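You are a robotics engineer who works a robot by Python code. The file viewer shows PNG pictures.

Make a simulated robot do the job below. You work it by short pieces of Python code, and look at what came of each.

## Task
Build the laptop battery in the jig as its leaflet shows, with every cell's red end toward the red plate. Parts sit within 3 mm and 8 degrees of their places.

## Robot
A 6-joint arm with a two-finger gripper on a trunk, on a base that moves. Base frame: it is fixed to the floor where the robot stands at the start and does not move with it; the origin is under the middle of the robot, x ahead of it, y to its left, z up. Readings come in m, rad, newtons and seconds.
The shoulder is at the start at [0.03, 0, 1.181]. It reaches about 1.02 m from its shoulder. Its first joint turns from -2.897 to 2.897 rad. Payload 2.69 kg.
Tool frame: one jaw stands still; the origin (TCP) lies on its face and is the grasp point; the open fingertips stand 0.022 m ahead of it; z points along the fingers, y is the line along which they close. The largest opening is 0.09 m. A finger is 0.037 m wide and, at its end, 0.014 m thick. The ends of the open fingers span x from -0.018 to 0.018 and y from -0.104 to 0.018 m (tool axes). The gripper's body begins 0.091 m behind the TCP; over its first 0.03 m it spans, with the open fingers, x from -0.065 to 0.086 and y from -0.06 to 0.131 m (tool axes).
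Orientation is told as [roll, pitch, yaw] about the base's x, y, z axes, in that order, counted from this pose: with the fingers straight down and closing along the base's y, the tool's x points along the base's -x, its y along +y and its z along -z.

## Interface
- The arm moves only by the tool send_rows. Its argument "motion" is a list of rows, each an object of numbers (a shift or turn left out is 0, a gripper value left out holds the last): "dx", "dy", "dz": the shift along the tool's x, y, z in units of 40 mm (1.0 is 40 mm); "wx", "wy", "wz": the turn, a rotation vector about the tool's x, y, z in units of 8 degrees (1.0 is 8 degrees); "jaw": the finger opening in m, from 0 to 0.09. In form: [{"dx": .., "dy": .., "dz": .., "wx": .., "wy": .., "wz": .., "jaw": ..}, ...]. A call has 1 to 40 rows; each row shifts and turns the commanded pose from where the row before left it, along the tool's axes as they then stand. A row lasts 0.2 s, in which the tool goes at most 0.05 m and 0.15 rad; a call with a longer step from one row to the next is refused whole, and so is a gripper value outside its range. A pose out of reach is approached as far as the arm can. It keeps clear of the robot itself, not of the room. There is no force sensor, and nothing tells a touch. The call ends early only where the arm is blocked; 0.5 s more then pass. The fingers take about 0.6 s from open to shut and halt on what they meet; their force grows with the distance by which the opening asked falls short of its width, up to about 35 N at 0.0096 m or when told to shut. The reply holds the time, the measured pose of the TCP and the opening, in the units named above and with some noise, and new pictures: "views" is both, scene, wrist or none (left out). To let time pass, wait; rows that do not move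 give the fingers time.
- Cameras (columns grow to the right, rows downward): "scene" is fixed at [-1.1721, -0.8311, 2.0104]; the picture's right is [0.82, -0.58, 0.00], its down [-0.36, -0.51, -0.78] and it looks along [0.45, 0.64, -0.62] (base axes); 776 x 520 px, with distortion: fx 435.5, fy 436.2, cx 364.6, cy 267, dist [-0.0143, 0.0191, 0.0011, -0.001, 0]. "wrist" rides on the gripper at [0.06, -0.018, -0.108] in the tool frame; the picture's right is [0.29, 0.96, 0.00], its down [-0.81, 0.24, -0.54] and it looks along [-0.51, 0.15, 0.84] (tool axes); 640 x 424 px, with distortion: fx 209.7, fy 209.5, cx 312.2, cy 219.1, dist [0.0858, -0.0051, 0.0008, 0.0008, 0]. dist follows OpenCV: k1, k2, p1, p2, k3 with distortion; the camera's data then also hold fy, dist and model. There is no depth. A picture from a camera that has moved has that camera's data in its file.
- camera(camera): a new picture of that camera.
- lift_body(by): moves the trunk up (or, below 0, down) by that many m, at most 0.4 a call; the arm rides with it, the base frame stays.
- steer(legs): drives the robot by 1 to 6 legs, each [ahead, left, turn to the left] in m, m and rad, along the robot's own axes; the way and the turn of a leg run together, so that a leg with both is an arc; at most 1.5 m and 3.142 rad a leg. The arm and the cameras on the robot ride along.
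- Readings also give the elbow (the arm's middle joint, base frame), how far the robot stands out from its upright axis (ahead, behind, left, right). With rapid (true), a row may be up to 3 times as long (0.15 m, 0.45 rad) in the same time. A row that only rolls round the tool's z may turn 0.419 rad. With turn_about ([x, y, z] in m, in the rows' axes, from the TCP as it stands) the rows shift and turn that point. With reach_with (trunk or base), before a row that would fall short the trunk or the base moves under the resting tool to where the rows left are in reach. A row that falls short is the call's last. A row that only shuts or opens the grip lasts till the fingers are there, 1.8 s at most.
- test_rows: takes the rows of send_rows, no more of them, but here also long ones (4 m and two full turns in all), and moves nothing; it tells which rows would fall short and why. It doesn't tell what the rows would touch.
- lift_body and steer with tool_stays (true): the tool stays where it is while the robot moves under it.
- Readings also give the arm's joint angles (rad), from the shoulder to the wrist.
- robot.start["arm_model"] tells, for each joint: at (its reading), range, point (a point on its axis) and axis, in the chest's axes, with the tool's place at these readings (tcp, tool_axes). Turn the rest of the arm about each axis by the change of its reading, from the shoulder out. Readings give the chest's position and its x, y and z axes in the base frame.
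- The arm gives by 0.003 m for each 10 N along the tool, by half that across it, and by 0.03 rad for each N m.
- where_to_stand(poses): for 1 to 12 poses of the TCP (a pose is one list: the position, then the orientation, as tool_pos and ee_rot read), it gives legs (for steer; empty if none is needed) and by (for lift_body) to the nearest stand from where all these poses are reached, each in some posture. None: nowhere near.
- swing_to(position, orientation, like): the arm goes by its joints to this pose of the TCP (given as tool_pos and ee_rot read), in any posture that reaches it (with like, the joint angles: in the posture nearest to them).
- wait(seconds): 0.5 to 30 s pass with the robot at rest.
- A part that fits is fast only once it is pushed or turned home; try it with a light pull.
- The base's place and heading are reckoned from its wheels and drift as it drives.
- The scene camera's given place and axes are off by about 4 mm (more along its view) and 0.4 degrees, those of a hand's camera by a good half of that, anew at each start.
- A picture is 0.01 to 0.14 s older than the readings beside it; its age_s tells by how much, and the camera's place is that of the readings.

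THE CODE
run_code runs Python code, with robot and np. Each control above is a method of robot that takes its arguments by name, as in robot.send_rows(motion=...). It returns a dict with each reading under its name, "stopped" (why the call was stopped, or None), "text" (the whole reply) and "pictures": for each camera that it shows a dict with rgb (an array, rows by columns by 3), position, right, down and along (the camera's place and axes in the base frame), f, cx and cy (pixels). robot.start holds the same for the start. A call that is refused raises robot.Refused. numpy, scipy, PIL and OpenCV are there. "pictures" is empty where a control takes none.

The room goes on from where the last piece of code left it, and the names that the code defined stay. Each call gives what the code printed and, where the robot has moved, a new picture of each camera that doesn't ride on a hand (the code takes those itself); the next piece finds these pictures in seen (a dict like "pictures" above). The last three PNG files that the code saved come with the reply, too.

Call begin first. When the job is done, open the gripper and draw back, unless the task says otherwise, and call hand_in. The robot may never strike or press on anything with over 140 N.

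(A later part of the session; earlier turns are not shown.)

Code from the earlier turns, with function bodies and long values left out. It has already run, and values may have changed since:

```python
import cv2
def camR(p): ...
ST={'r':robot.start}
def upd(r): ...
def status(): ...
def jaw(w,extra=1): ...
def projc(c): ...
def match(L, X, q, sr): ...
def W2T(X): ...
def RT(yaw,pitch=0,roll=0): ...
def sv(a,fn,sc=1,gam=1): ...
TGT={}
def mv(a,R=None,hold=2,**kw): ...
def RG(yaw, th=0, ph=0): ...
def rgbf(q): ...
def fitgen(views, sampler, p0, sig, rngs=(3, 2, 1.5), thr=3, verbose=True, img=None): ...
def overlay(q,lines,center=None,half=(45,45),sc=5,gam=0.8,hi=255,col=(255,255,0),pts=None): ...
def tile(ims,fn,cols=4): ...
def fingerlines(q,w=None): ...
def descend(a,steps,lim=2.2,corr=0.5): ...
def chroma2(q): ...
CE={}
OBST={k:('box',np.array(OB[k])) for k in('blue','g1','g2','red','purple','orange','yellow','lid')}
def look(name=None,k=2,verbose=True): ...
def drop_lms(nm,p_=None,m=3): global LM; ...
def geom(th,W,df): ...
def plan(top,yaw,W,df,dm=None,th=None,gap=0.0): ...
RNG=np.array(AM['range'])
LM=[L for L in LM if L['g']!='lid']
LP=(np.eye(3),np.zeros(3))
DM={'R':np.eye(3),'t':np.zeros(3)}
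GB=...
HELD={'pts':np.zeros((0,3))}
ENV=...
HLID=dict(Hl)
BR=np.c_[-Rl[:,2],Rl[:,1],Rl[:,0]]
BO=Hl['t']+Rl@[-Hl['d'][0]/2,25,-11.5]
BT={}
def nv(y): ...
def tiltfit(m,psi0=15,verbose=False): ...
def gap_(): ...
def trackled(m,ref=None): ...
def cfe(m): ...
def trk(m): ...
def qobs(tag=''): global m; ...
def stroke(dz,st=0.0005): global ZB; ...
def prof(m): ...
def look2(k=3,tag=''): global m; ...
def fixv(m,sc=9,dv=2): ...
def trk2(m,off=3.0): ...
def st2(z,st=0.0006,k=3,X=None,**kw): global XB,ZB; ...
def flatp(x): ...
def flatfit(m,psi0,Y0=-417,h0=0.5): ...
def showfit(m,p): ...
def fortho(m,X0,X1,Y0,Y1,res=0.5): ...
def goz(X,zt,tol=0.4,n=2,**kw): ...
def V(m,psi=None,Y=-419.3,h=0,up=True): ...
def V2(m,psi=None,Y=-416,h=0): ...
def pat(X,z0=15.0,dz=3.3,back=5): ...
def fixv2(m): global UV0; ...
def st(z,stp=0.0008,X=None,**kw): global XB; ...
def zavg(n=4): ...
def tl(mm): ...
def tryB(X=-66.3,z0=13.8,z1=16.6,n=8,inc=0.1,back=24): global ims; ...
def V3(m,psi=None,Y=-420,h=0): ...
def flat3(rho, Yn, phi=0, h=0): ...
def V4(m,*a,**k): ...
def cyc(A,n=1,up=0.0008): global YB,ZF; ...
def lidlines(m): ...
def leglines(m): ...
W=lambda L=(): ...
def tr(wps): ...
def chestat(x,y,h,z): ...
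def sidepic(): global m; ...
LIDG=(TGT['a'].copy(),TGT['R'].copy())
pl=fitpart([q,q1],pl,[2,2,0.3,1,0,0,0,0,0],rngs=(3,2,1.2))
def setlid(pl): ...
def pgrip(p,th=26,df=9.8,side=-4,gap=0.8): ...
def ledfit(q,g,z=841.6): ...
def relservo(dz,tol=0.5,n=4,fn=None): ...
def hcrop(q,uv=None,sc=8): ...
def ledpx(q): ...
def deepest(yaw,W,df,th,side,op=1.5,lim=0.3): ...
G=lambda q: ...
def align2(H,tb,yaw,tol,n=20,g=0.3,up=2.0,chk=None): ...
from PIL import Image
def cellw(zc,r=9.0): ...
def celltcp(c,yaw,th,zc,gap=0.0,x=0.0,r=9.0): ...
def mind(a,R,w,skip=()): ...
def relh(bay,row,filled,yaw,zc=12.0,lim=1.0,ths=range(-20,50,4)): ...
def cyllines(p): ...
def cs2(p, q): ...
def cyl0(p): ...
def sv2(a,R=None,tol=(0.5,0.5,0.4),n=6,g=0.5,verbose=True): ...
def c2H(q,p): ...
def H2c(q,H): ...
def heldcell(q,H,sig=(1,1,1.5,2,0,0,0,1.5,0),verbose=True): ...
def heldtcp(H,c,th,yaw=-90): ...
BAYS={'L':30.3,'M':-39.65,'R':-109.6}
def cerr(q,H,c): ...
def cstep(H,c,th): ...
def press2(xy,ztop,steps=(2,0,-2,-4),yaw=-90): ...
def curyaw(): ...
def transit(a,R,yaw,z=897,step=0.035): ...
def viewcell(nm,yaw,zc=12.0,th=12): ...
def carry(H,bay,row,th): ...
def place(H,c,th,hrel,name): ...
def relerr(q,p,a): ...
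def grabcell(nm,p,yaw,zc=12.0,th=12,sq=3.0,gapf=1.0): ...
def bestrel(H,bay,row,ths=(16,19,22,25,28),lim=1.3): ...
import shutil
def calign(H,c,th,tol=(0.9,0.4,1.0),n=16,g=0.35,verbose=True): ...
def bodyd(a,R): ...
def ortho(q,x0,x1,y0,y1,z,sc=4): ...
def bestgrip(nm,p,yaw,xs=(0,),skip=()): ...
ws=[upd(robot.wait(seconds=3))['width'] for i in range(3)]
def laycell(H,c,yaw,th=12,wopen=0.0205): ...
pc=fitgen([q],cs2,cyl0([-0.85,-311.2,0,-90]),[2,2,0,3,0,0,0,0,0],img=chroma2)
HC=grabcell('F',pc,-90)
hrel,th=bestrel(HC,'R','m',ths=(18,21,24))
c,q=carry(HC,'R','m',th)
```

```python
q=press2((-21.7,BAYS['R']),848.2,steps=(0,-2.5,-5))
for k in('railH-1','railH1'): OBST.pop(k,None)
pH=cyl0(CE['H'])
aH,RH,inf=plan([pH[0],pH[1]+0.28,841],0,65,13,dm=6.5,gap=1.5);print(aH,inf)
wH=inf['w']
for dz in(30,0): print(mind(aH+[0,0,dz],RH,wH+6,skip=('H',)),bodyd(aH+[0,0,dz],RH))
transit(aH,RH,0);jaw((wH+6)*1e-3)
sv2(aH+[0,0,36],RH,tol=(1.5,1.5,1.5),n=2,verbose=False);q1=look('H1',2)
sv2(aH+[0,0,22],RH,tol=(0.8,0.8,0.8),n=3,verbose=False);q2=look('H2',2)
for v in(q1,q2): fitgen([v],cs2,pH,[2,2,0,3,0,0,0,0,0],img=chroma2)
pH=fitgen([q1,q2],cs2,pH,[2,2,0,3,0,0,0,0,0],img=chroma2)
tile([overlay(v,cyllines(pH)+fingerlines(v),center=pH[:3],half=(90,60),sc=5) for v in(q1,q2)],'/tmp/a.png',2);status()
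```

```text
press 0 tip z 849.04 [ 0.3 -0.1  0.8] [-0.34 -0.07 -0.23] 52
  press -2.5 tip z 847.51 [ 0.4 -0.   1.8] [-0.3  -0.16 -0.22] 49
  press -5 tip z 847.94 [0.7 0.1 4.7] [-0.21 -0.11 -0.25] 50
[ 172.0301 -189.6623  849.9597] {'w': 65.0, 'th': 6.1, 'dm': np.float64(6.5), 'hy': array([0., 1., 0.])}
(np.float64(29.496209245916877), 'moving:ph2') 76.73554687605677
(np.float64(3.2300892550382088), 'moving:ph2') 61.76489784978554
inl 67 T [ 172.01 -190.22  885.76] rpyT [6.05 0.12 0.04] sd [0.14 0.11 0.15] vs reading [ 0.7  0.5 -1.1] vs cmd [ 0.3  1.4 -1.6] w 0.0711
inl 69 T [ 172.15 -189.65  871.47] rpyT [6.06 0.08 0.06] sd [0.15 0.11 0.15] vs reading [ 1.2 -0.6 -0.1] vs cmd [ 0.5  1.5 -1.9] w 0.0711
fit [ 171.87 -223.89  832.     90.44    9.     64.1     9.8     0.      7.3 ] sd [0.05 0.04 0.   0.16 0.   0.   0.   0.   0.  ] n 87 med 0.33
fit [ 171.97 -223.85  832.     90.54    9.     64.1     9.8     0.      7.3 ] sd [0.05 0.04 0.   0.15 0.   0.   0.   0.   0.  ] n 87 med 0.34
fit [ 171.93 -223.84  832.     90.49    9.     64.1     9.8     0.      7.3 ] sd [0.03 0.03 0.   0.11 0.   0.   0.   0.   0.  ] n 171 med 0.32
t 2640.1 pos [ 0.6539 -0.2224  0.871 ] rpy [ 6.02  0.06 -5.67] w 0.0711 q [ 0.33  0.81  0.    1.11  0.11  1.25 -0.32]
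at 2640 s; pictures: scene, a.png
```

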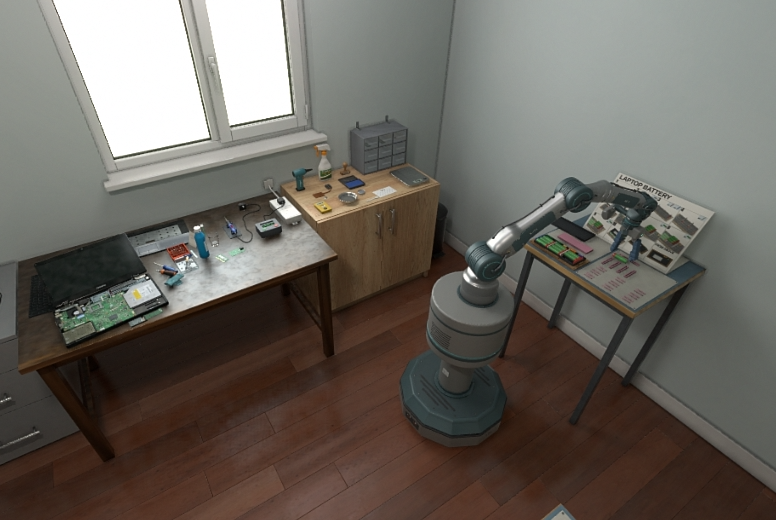

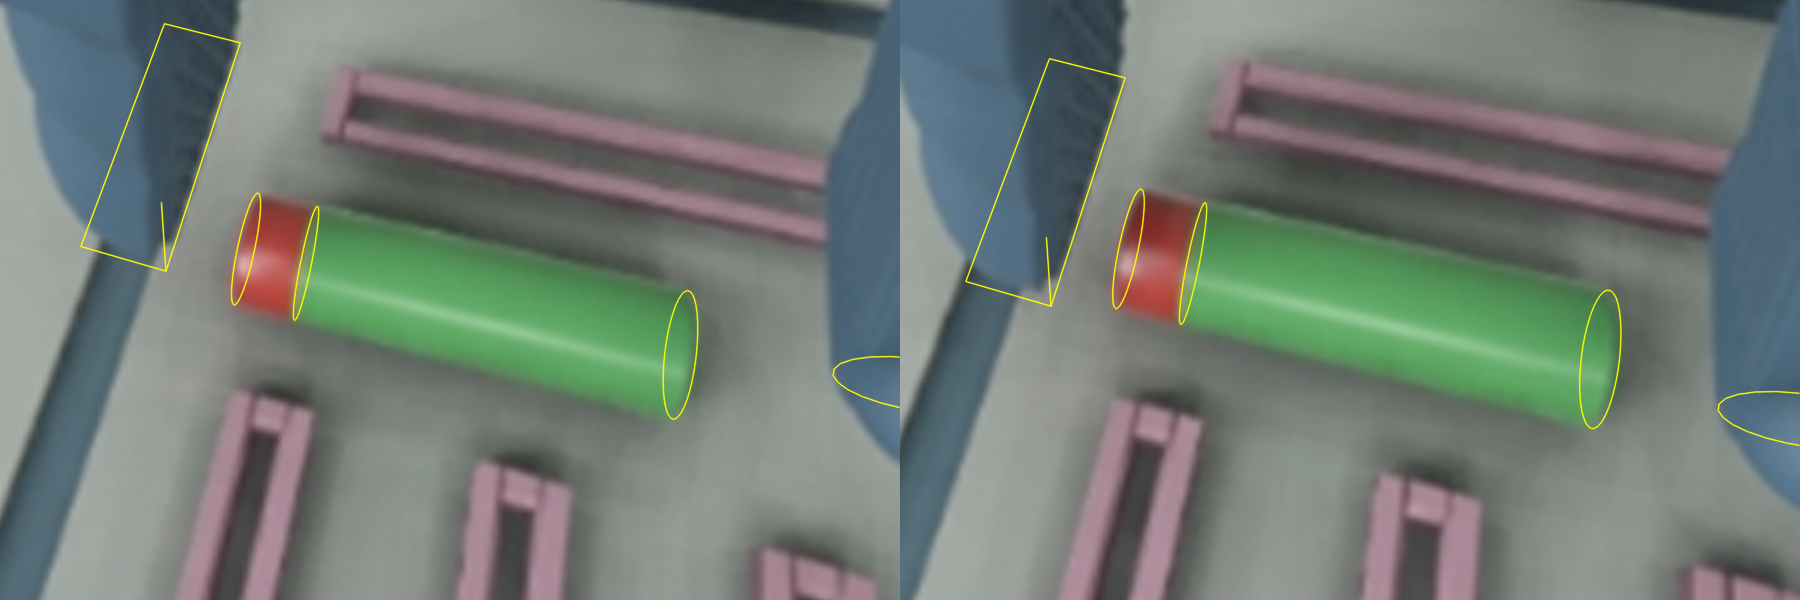

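```python
aH,RH,inf=plan([pH[0],pH[1]+0.28,841],0.5,65,13,dm=6.8,gap=1.5);drop_lms('H')
q,ok=descend(aH,[16,10,5,0]);assert ok
print(jaw((wH-3.5)*1e-3,2))
q=look(None,2);H0=c2H(q,pH);print(H0)
mv(aH+[0,0,9],step=0.004);q=look(None,2,False);H1,ph=heldcell(q,H0,sig=(1,2,1,2,0,0,0,2,0))
for i in range(2):
    upd(robot.wait(seconds=3));q=look(None,2,False);H2,ph=heldcell(q,H0,sig=(1,2,1,2,0,0,0,2,0))
tile([overlay(q,cyllines(ph),center=ph[:3],half=(90,60),sc=5)],'/tmp/a.png',1)
```

```text
dz 16 err [-0.31  0.16 -0.51] [-0.07  0.12  0.05] w 0.0711 inl 66
  dz 10 err [ 1.1   0.43 -0.33] [-0.07  0.07  0.06] w 0.0711 inl 70
  dz 5 err [ 0.85  0.17 -0.86] [-0.07  0.08  0.03] w 0.0711 inl 73
  dz 0 err [-0.45  0.77 -0.87] [-0.05  0.05  0.05] w 0.0711 inl 68
0.0637
inl 69 T [ 171.45 -189.59  849.24] rpyT [6.02 0.14 0.05] sd [0.18 0.12 0.16] vs reading [ 1.9  0.4 -0.2] vs cmd [ 0.7  1.9 -2.1] w 0.0637
{'t': array([ -0.4903, -35.8733,  13.5528]), 'ax': array([0.0076, 0.9945, 0.1049])}
  held [ -0.52 -36.73  13.72] axis tilt [57.04  5.42] w 0.0637 world [ 172.04 -226.09  840.68   90.67    0.71]
  held [ -0.51 -36.81  13.73] axis tilt [56.98  6.  ] w 0.0637 world [ 172.12 -226.17  840.66   90.38    0.12]
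  held [ -0.45 -36.87  13.62] axis tilt [57.01  5.66] w 0.0637 world [ 172.04 -226.23  840.75   90.5     0.46]
at 2652 s; pictures: scene, a.png
```

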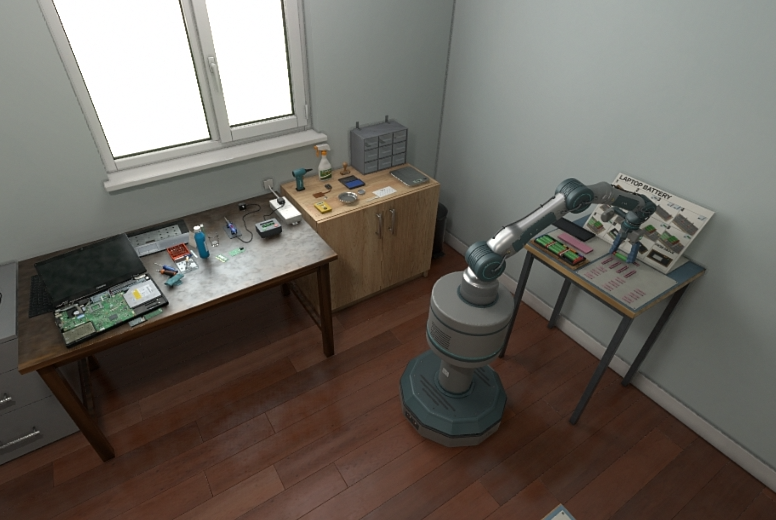

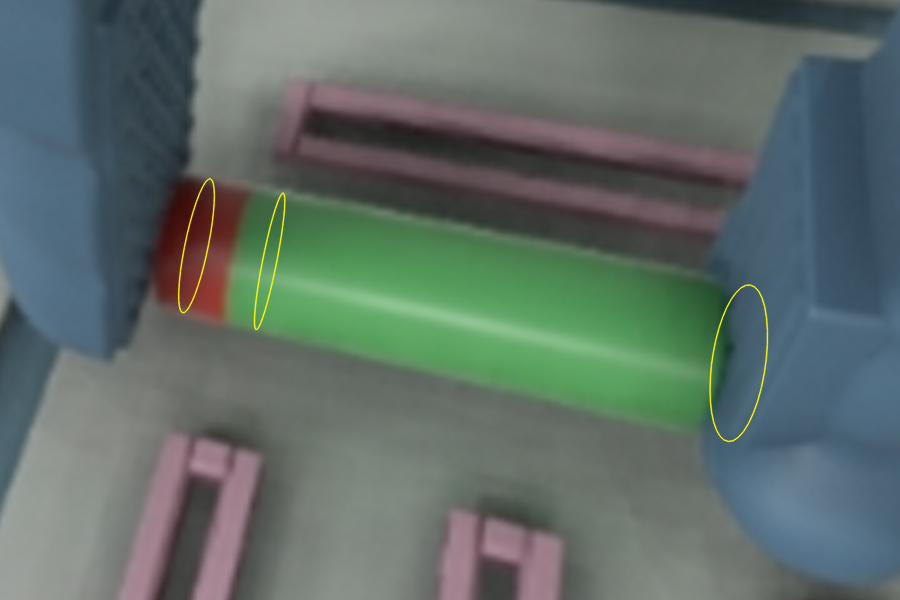

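```python
Hh=dict(t=np.array([-0.5,-33.2,13.9]),ax=H0['ax']);Hh,ph=heldcell(q,Hh,sig=(1,1,1,2,0,0,0,2,0))
dest=np.array([41.4,-223.6]);d=dest-ph[:2]
a0=TGT['a'].copy();mv(a0+[0,0,6],hold=0);a1=a0+[d[0],d[1],6];R=RG(0,6.1);mv(a1,R,step=0.02)
q=look(None,2);Hh,ph=heldcell(q,Hh,sig=(1,1,1,2,0,0,0,2,0))
a1=W2T(q['P'])+np.r_[dest-ph[:2],839-ph[2]];sv2(a1,R,tol=(0.7,1.5,0.8),n=4)
sv2(a1-[0,0,6.2],R,tol=(0.8,1.5,0.8),n=3)
jaw(0.071,3);mv(TGT['a']+[0,1.5,0]);mv(TGT['a']+[0,0,25],step=0.008)
q=look(None,2);pH=fitgen([q],cs2,cyl0([dest[0],dest[1],0,90]),[2,2,0,3,0,0,0,0,0],img=chroma2)
tile([overlay(q,cyllines(pH),center=pH[:3],half=(90,60),sc=5)],'/tmp/b.png',1)
CE['H']=pH[:8].copy();OBST['H']=('cyl',CE['H'])
```

```text
held [ -0.24 -33.29  13.56] axis tilt [57.07  5.06] w 0.0637 world [ 171.84 -222.68  841.2    90.79    1.06]
inl 26 T [  42.85 -189.68  864.61] rpyT [6.1  0.09 0.11] sd [0.1  0.13 0.15] vs reading [ 1.1  0.2 -1.7] vs cmd [ 2.4  2.9 -1.7] w 0.0637
  held [ -0.24 -33.31  13.66] axis tilt [57.04  5.34] w 0.0637 world [  43.13 -221.35  847.49   90.7     0.76]
    0 [ 1.5  -0.19 -1.14] [0.   0.23 0.08] 13
    1 [ 0.89  0.33 -0.84] [0.05 0.1  0.07] 25
    2 [-0.44 -0.25 -0.33] [0.04 0.09 0.06] 16
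    0 [-0.32 -0.54 -1.08] [-0.    0.09  0.03] 19
    1 [-0.67  0.28 -0.21] [0.03 0.05 0.01] 20
inl 37 T [  40.54 -190.18  874.61] rpyT [ 5.92 -0.29  0.04] sd [0.09 0.13 0.13] vs reading [ 0.5 -0.8 -1.2] vs cmd [ 1.6  2.  -3.2] w 0.0709
fit [  40.84 -224.08  832.     90.37    9.     64.1     9.8     0.      7.3 ] sd [0.05 0.04 0.   0.16 0.   0.   0.   0.   0.  ] n 87 med 0.39
at 2662 s; pictures: scene, b.png
```

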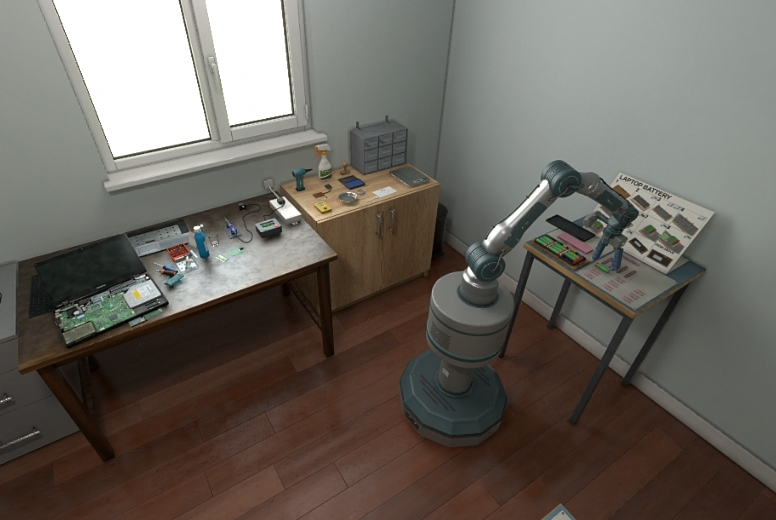

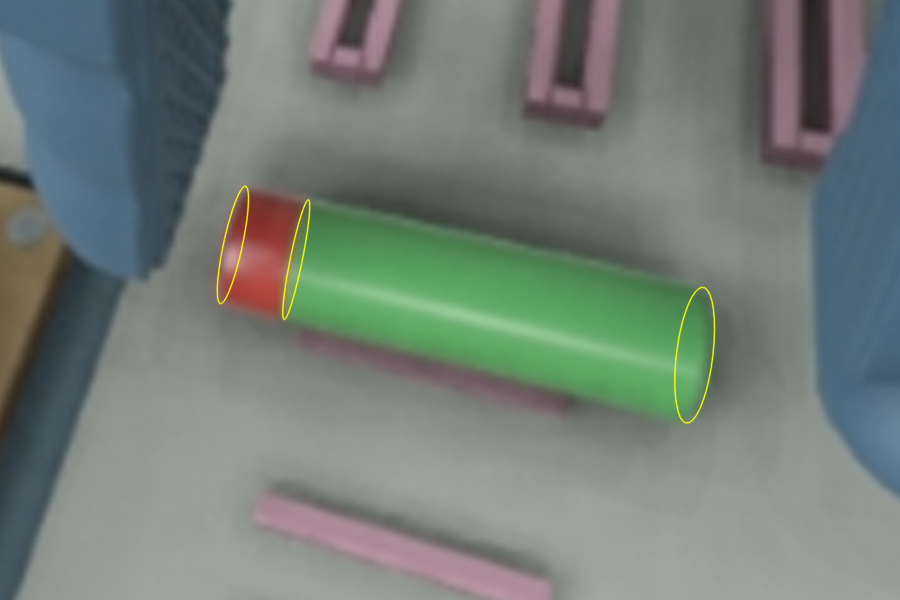

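```python
mv(TGT['a']+[0,0,22]);jaw(0.0207)
pc=viewcell('H',90);shutil.copy('/tmp/a.png','/tmp/b.png')
assert np.linalg.norm(pc[:2]-CE['H'][:2])<3
HC=grabcell('H',pc,90)
```

```text
50 (np.float64(48.52521223107783), 'moving:rail7') []
20 (np.float64(18.633283901723978), 'fixed:rail6') []
0 (np.float64(1.0538453665258203), 'moving:mat') []
inl 4 T [  33.03 -224.84  882.03] rpyT [12.21  0.08 90.11] sd [0.2  0.22 0.39] vs reading [-0.1 -1.3  0.2] vs cmd [ 2.4  1.  -2.8] w 0.0209
inl 8 T [  32.36 -224.6   865.69] rpyT [12.21 -0.   90.09] sd [0.16 0.35 0.39] vs reading [-0.9 -0.4 -0.6] vs cmd [ 0.6  0.7 -1.1] w 0.0209
fit [  41.23 -224.24  832.     90.42    9.     64.1     9.8     0.      7.3 ] sd [0.06 0.06 0.   0.18 0.   0.   0.   0.   0.  ] n 65 med 0.34
fit [  40.52 -224.26  832.     90.43    9.     64.1     9.8     0.      7.3 ] sd [0.07 0.05 0.   0.17 0.   0.   0.   0.   0.  ] n 67 med 0.31
fit [  40.93 -224.26  832.     90.51    9.     64.1     9.8     0.      7.3 ] sd [0.06 0.04 0.   0.16 0.   0.   0.   0.   0.  ] n 129 med 0.65
  dz 14 [ 0.23 -0.74  0.52] [-0.05  0.2   0.06] 8 zfit 831.7
  dz 5 [0.02 0.19 0.38] [-0.04  0.22  0.1 ] 7 zfit 831.93
  dz 0 [ 0.17 -0.34 -0.03] [-0.06  0.23  0.1 ] 7 zfit 831.8
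closed 0.0169
  H from table fit [ -0.86 -10.51  11.64]
  held [-0.85 -9.17 11.93] axis tilt [ 0.04 -0.41] w 0.0169 world [  39.19 -224.11  831.8    90.02    0.46]
  held [-1.28 -9.09 12.64] axis tilt [-0.2  -1.33] w 0.0169 world [  37.64 -222.71  840.27   89.64    1.33]
  held [-1.35 -9.03 12.79] axis tilt [-0.15 -1.42] w 0.0169 world [  37.8  -222.77  839.92   89.66    1.43]
  held [-0.8  -9.17 11.81] axis tilt [-0.06 -0.19] w 0.0169 world [  38.14 -223.32  840.85   90.01    0.26]
H {'t': array([-0.8029, -9.5   , 11.8066]), 'ax': array([-1.,  0.,  0.])}
at 2679 s; pictures: scene, b.png, a.png
```

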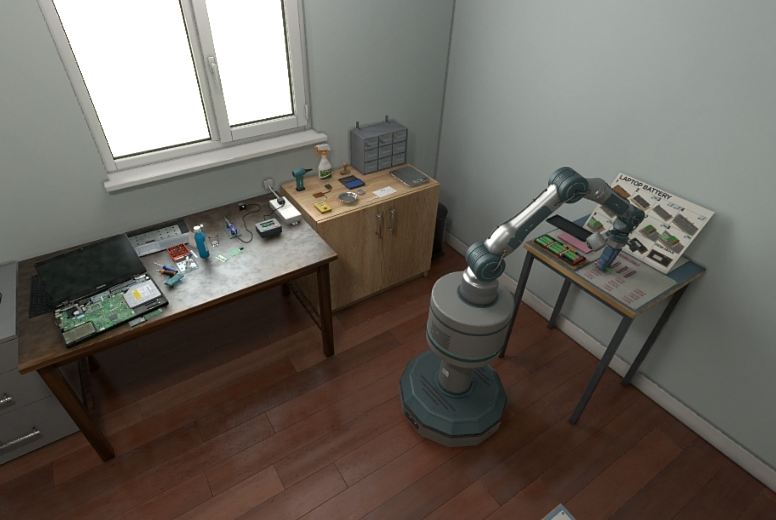

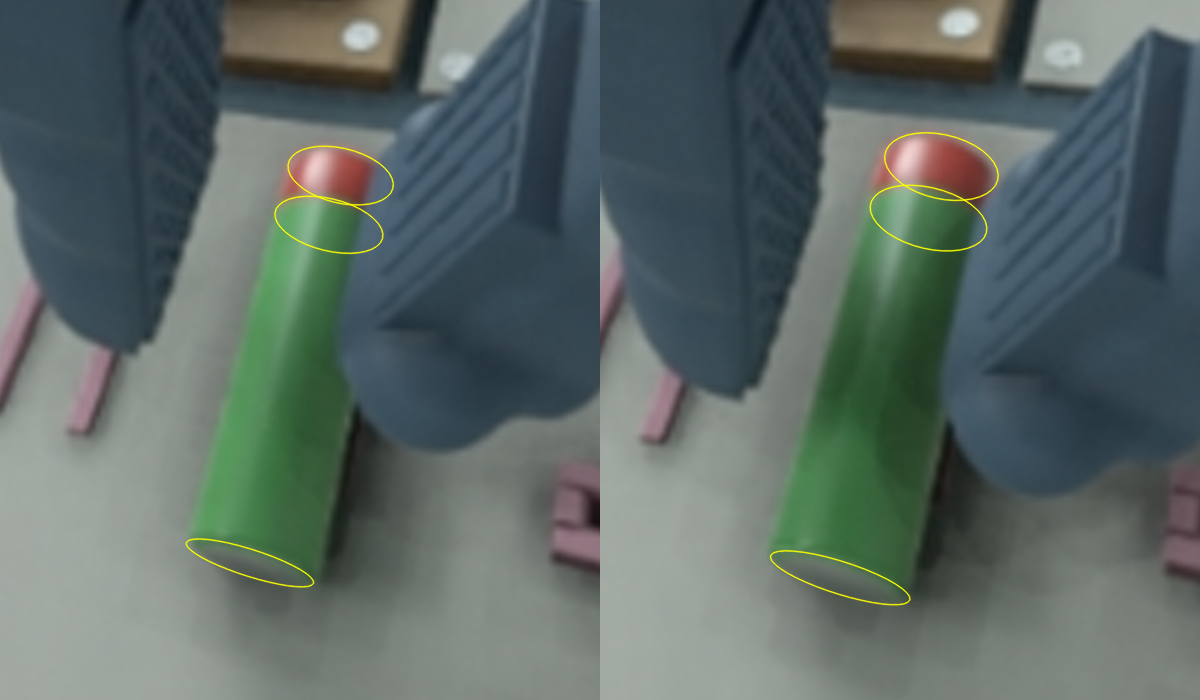

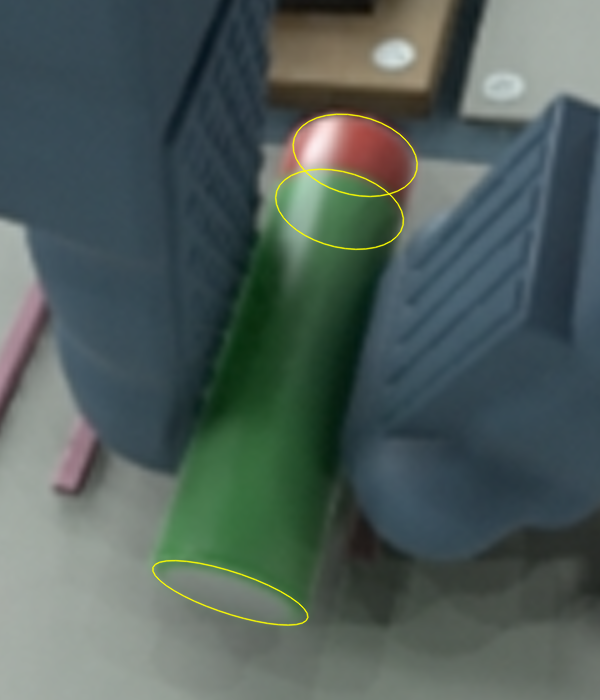

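```python
hrel,th=bestrel(HC,'R','f',ths=(19,22,25))
c,q=carry(HC,'R','f',th)
assert q['jaw']>0.016
c[0]=-42.9
p=place(HC,c,th,hrel,'Rf')
```

```text
[(14.4, 19), (13.6, 22), (13.6, 25)]
inl 126 T [ -38.04 -107.53  889.98] rpyT [ 21.93  -0.03 -89.89] sd [0.08 0.15 0.31] vs reading [ 1.6 -0.1 -1.2] vs cmd [ 3.7  3.6 -1.4] w 0.0169
  held [-0.84 -9.47 12.1 ] axis tilt [ 0.06 -0.04] w 0.0169 world [ -42.31 -108.39  875.23  -89.85    0.09]
  held [-0.79 -9.48 11.99] axis tilt [0.05 0.03] w 0.0169 world [ -42.35 -108.33  875.33  -89.84    0.02]
t 2688.7 pos [ 0.4526 -0.12    0.8907] rpy [ 21.94   0.   -95.74] w 0.0169 q [0.28 0.09 0.   2.26 0.22 0.42 1.14]
clearance (np.float64(1.284197929395006), 'fixed:Rm') (np.float64(1.284197929395006), 'fixed:Rm')
    0 [-0.16 -0.47  0.31] [0.17 0.02] [-0.02  0.01  0.17] 110
    1 [-0.07 -0.36  0.19] [0.16 0.01] [-0.01  0.    0.16] 110
  held [-0.97 -9.5  12.23] axis tilt [-0.01 -0.  ] w 0.0169 world [ -42.81 -109.73  860.29  -89.85    0.01]
step to [ -42.9 -109.2  856. ] err [-0.31 -0.43  0.71] [0.08 0.01]
  held [-1.11 -9.44 12.42] axis tilt [ 0.08 -0.21] w 0.0169 world [ -42.92 -109.94  856.16  -89.93    0.24]
    0 [-0.45 -0.75 -0.09] [0.08 0.04] [-0.04 -0.    0.08] 111
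  held [-1.24 -9.44 12.61] axis tilt [ 0.02 -0.6 ] w 0.0169 world [ -43.01 -110.28  851.93  -90.14    0.6 ]
inl 112 T [ -38.81 -108.54  880.69] rpyT [ 21.95  -0.01 -89.9 ] sd [0.16 0.17 0.33] vs reading [ 1.7  0.7 -0.3] vs cmd [ 2.6  2.4 -3.2] w 0.0218
fit [ -43.05 -110.19  837.8   -89.98    9.     64.1     9.8    -0.19    7.3 ] sd [0.18 0.23 0.43 0.23 0.   0.   0.   0.49 0.  ] n 128 med 0.53
at 2694 s; pictures: scene, a.png
```

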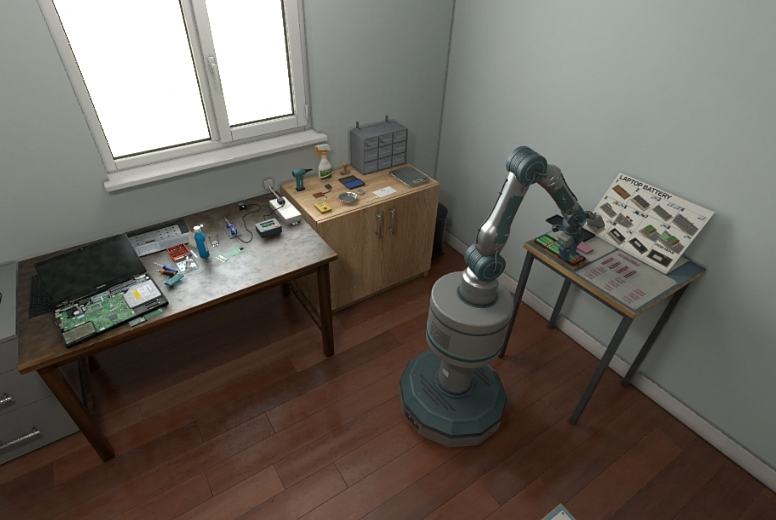

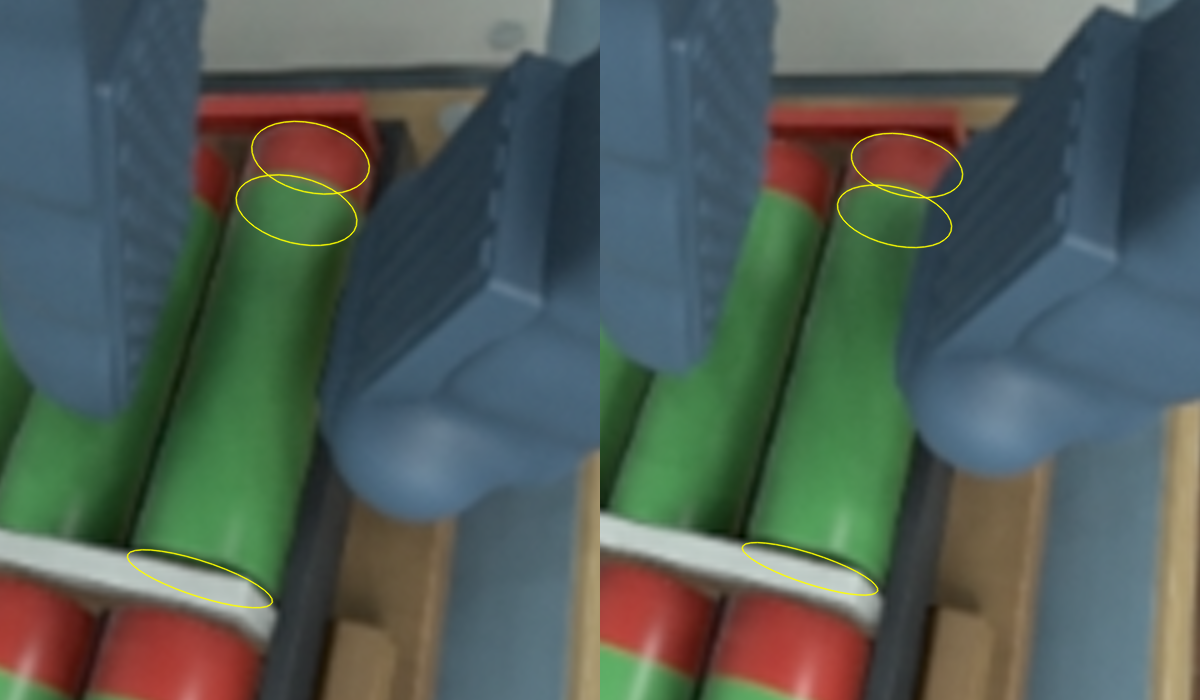

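```python
q=press2((-43.0,BAYS['R']),848.2,steps=(0,-2.5,-5))
mv(TGT['a']+[0,0,20],hold=0);jaw(0.09)
mv([30,10,935],RT(0));v1=look('full1',3)
mv([40,-70,935],RT(0));v2=look('full2',3)
sv(rgbf(v1)[::-1,::-1],'/tmp/a.png',2,gam=0.8);sv(rgbf(v2)[::-1,::-1],'/tmp/b.png',2,gam=0.8)
```

```text
press 0 tip z 847.84 [-1.1 -0.7 -0.4] [-0.01  0.18  0.11] 33
  press -2.5 tip z 847.54 [-0.7 -0.8  1.8] [-0.04  0.08  0.13] 31
  press -5 tip z 847.66 [-0.8 -0.2  4.5] [-0.05 -0.06  0.04] 33
inl 109 T [ 26.91   9.1  932.43] rpyT [ 0.03 -0.11 -0.02] sd [0.09 0.07 0.09] vs reading [ 1.1 -0.4 -0.7] vs cmd [-0.2  1.6 -4.1] w 0.09
inl 114 T [ 39.71 -70.67 932.93] rpyT [ 0.14 -0.1  -0.03] sd [0.08 0.07 0.08] vs reading [ 0.9  0.4 -1.1] vs cmd [ 2.6  1.9 -3.6] w 0.09
at 2708 s; pictures: scene, a.png, b.png
```

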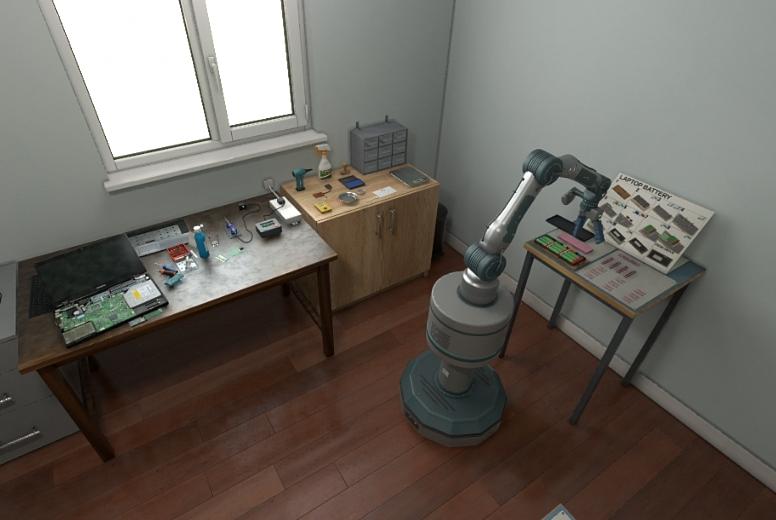

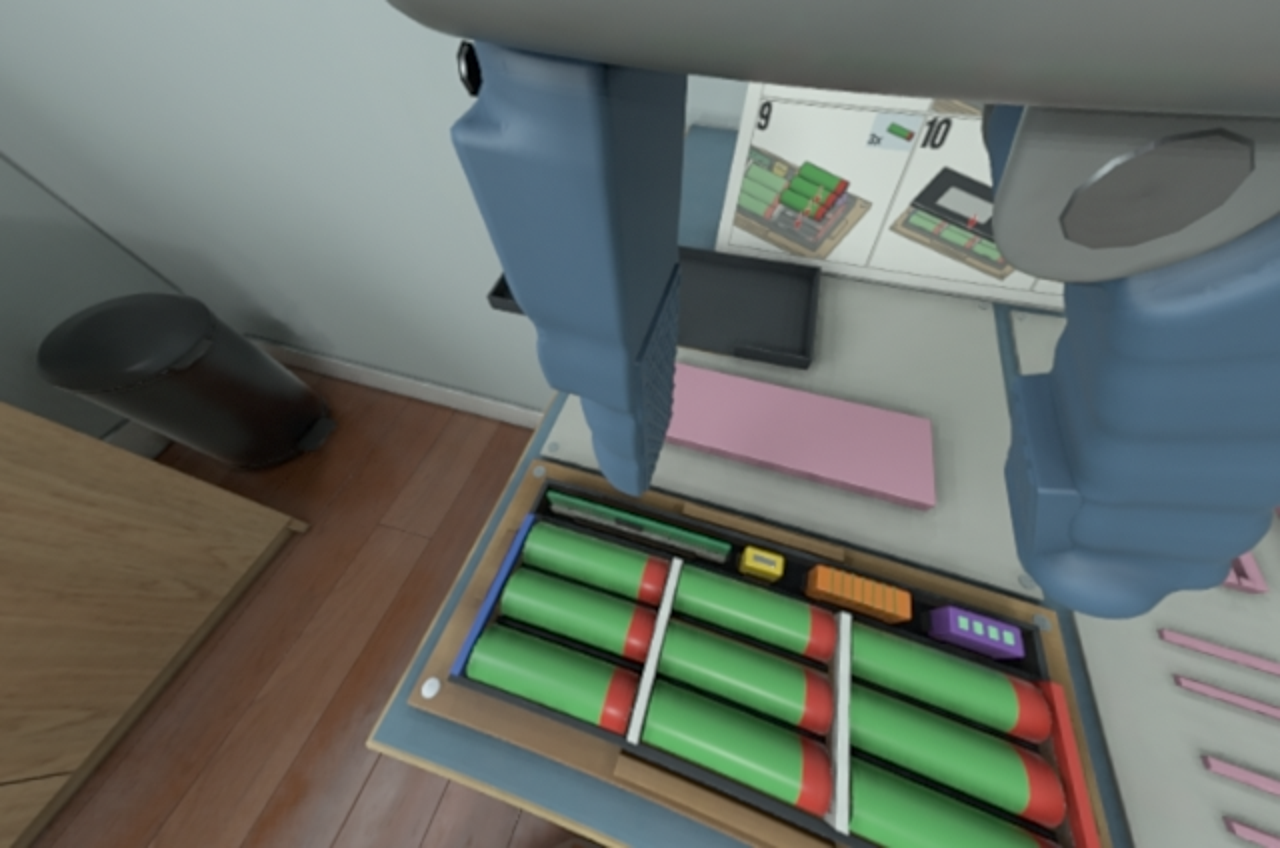

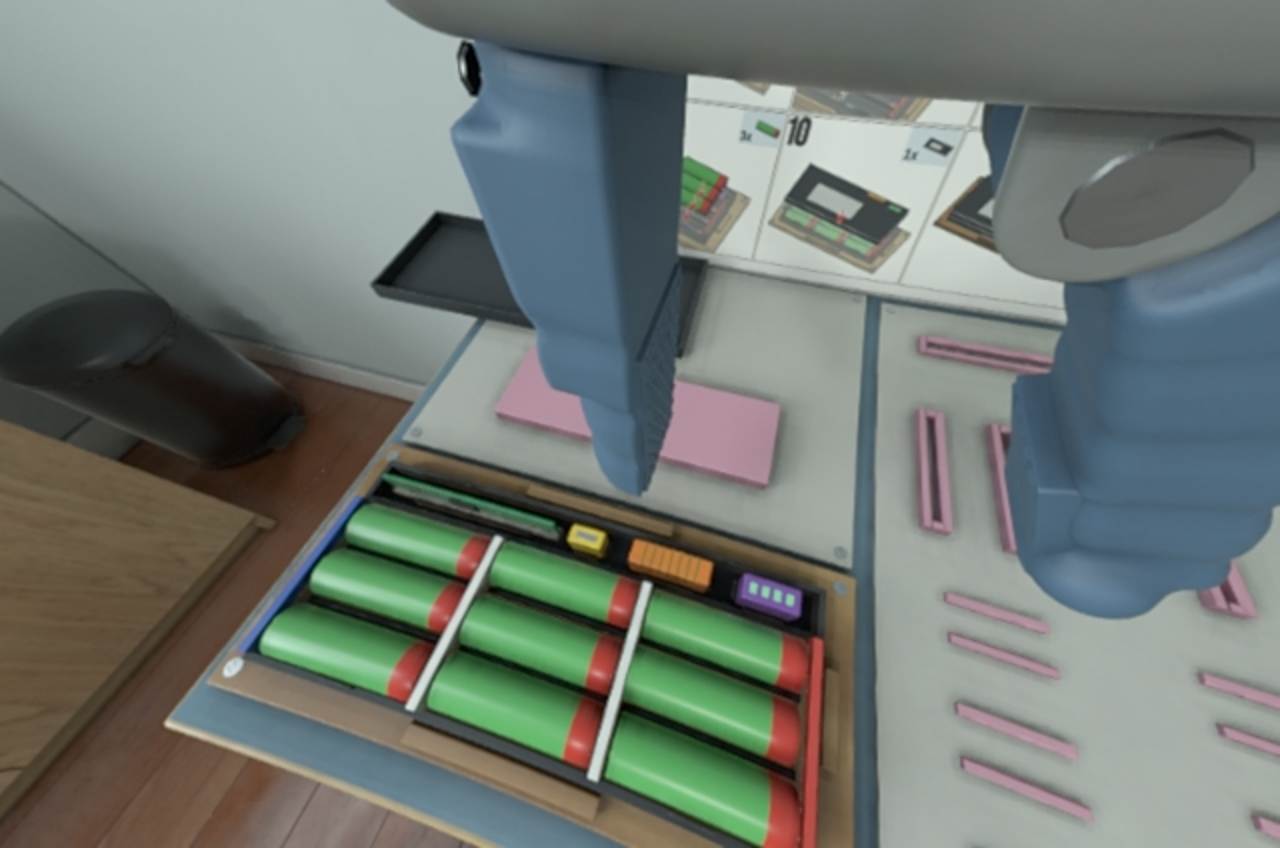

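```python
print('RNG',np.round(RNG,2));print('pl',np.round(pl,2));print('LIDG',LIDG);print('LP',LP);print('HLID',HLID);print('BO',BO,'BR',BR,'BT',BT)
for k,v in ENV.items(): print(k,v)
print(GB);print({k:(np.shape(v)) for k,v in HELD.items()});print('DM',DM);print(ST['r']['text'])
```

```text
RNG [[-2.86  2.86]
 [-1.47  2.06]
 [ 0.    0.  ]
 [ 0.03  2.57]
 [-2.86  2.86]
 [-2.01  2.01]
 [-3.    3.  ]]
pl [196.16  57.25 834.99  91.24 219.7   87.7   11.3    0.     0.  ]
LIDG (array([174.8466, 133.292 , 824.5756]), array([[-0.8966,  0.0137,  0.4426],
       [-0.4427, -0.0016, -0.8967],
       [-0.0116, -0.9999,  0.0075]]))
LP (array([[ 1.    ,  0.0047, -0.0019],
       [-0.0047,  1.    ,  0.0045],
       [ 0.0019, -0.0045,  1.    ]]), array([ 0.0065,  0.0904, -0.0017]))
HLID {'t': array([27.4632,  0.1157, 72.3469]), 'R': array([[-0.4974, -0.8675,  0.0098],
       [-0.0042,  0.0138,  0.9999],
       [-0.8675,  0.4973, -0.0105]]), 'd': array([219.6574,  87.7104,  11.6191])}
BO [ 60.2873 -10.5748 180.1796] BR [[-0.0098 -0.8675 -0.4974]
 [-0.9999  0.0138 -0.0042]
 [ 0.0105  0.4973 -0.8675]] BT {'yaw': -90, 'lean': 89.8, 'roll': 0, 'p': array([212. , -53. , 835.8])}
top [ 180. -180.  822.    0.  502.  550.   75.]
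tray [-12. -40. 850.   0.  90. 222.  28.]
leg [ -38.  -433.   770.     0.    29.5   29.5  770. ]
legL [-37.5  70.  770.    0.   25.   25.  770. ]
leaf [ 340. -205. 1130.    0.  185.  480.  310.]
cells [  60. -310.  842.    0.  250.  260.   20.]
table2 [-1500. -1000.   830.     0.  1180.   470.   830.]
lid [194.9625  58.2452 842.       0.      90.     222.      19.    ]
[[ -65.  -80.  -91.]
 [ -65.  -80. -150.]
 [ -65.  -80. -200.]
 [ -65.    0.  -91.]
 [ -65.    0. -150.]
 [ -65.    0. -200.]
 [ -65.   80.  -91.]
 [ -65.   80. -150.]
 [ -65.   80. -200.]
 [ -65.  150.  -91.]
 [ -65.  150. -150.]
 [ -65.  150. -200.]
 [  10.  -80.  -91.]
 [  10.  -80. -150.]
 [  10.  -80. -200.]
 [  10.    0.  -91.]
 [  10.    0. -150.]
 [  10.    0. -200.]
 [  10.   80.  -91.]
 [  10.   80. -150.]
 [  10.   80. -200.]
 [  10.  150.  -91.]
 [  10.  150. -150.]
 [  10.  150. -200.]
 [  86.  -80.  -91.]
 [  86.  -80. -150.]
 [  86.  -80. -200.]
 [  86.    0.  -91.]
 [  86.    0. -150.]
 [  86.    0. -200.]
 [  86.   80.  -91.]
 [  86.   80. -150.]
 [  86.   80. -200.]
 [  86.  150.  -91.]
 [  86.  150. -150.]
 [  86.  150. -200.]
 [ -30.  190. -100.]
 [ -30.  190. -240.]
 [  30.  190. -100.]
 [  30.  190. -240.]
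 [ -19.   14.   22.]
 [ -19. -104.    5.]
 [ -19.  -50.   15.]
 [ -19.   32.  -30.]
 [ -19.  -80.  -50.]
 [  19.   14.   22.]
 [  19. -104.    5.]
 [  19.  -50.   15.]
 [  19.   32.  -30.]
 [  19.  -80.  -50.]]
{'pts': (0, 3), 'lidpts': (54, 3)}
DM {'R': array([[ 0.9992, -0.0389,  0.    ],
       [ 0.0389,  0.9992,  0.    ],
       [ 0.    ,  0.    ,  1.    ]]), 't': array([-0.0032, -0.0026,  0.0005])}
time: 2708.1
tool_pos: [0.5344, -0.0917, 0.9335]
ee_rot: [0.003, -0.001, -0.103]
width: 0.09
joint angles: [0.143, 0.358, 0.0, 1.705, 0.002, 1.073, -0.096]
elbow: [0.1898, -0.0218, 1.3137]
joints allow a turn about the tool's z of: [2.967, -2.793]
trunk travel left (down, up): [-0.016, 0.524]
robot x, y, heading: [-0.0169, 0.0127, -0.051]
stands out: [0.638, 0.27, 0.27, 0.27]
chest position: [-0.014, 0.0142, 0.9488]
chest axes: [[0.9985, -0.0549, -0.0028], [0.0549, 0.9985, 0.0003], [0.0028, -0.0004, 1.0]]
at 2708 s; pictures: none, as the robot has not moved
```

```python
for th in(10,12,14): 
    for df in(6,7.5,9): print(th,df,np.round(geom(th,87.7,df),1))
TC=np.array([-12.25,-39.73,839.5])
aP,RP,inf=plan([TC[0],TC[1],850.9],90,87.7,7.5,th=12);print(aP,inf)
mv([0,-40,925],RG(45,6),hold=0);mv(aP+[0,0,40],RP);q=look('pl40',3)
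mv(aP+[0,0,16],RP);q2=look('pl16',3);status()
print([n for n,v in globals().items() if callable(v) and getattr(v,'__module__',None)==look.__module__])
def showlm(q,fn):
    im=np.ascontiguousarray(np.clip(rgbf(q),0,255).astype(np.uint8));im=cv2.resize(im,None,fx=2,fy=2,interpolation=cv2.INTER_CUBIC)
    Xa=np.array([L['X'] for L in LM]);C,R=q['position'],camR(q);cc=(Xa-C)@R;uv=projc(cc)
    for i in np.nonzero((cc[:,2]>0.03)&(np.abs(cc[:,0]/cc[:,2])<1.6)&(np.abs(cc[:,1]/cc[:,2])<1.1))[0]:
        u,v=uv[i]
        if 8<u<631 and 8<v<415 and not q['mask'][int(v),int(u)]:
            m=match(LM[i],LM[i]['X'],q,2);good=m is not None and m[1] is not None and m[0]>0.82
            cv2.circle(im,(int(2*u),int(2*v)),3,(0,255,0) if good else (255,0,0),1)
    Image.fromarray(im[::-1,::-1]).save(fn)
showlm(q2,'/tmp/a.png')
```

```text
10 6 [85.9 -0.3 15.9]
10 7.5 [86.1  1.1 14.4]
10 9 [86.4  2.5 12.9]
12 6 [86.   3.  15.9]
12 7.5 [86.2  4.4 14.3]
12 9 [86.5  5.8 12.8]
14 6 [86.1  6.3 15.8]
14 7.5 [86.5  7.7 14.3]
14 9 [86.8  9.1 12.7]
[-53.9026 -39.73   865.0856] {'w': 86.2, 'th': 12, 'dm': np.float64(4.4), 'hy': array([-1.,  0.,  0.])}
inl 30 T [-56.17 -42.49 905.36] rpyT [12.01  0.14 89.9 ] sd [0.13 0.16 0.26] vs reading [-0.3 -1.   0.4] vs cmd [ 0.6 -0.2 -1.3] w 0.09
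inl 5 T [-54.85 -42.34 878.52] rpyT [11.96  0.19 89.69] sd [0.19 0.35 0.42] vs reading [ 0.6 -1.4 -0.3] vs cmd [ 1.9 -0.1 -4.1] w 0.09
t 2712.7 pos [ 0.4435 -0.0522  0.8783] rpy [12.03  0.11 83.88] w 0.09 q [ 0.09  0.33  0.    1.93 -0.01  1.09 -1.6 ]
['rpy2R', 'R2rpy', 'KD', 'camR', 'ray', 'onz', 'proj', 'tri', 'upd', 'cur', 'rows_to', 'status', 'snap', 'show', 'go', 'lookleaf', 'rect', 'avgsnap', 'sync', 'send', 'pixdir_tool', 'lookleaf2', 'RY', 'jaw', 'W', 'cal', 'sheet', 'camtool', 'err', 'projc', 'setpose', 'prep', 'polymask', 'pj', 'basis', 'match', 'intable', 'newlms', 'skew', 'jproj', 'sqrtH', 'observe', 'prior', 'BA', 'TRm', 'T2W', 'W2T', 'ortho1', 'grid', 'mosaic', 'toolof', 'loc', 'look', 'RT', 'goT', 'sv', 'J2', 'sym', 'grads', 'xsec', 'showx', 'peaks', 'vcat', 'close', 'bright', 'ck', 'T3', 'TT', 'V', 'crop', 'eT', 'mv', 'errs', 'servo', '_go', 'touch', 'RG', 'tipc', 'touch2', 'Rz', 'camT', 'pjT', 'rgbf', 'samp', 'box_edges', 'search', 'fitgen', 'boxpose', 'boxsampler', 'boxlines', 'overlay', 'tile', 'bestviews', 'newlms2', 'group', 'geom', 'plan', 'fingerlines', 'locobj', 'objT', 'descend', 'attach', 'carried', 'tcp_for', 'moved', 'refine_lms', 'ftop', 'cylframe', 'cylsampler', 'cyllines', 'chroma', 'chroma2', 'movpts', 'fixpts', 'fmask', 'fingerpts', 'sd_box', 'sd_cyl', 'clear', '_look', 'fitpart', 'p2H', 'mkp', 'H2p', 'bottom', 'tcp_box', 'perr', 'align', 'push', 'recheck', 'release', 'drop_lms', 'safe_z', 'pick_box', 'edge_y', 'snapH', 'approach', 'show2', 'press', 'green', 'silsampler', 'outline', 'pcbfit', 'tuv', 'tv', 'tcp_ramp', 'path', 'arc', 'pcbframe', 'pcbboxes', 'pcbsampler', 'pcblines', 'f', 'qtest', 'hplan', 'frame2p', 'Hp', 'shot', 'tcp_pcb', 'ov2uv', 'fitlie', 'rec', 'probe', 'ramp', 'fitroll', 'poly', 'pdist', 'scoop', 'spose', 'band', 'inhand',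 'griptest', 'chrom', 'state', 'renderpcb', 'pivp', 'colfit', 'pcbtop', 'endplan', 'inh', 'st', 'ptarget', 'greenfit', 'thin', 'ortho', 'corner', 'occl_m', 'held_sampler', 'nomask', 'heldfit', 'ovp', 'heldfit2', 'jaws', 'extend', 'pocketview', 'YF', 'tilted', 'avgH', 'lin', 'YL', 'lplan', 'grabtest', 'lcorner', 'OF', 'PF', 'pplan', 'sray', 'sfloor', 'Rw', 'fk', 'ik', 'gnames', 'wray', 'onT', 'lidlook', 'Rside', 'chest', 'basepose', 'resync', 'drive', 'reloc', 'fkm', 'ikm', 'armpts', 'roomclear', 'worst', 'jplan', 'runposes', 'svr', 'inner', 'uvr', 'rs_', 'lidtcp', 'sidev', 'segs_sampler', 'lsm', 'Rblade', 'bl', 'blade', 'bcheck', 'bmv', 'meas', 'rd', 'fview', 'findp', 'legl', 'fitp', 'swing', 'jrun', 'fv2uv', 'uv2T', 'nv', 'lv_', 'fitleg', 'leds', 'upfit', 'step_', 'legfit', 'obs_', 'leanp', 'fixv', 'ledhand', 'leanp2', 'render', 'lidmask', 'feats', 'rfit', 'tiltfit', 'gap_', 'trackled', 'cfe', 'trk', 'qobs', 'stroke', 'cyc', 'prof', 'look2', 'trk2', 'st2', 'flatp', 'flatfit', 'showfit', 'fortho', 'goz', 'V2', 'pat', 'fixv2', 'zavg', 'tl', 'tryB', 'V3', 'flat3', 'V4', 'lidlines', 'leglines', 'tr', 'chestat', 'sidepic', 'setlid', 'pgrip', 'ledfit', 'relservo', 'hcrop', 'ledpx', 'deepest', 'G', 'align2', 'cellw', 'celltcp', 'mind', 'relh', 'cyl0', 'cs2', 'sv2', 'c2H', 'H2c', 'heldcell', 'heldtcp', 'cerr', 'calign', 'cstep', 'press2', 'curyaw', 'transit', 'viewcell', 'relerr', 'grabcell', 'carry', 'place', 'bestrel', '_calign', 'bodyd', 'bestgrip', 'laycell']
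at 2713 s; pictures: scene, a.png
```

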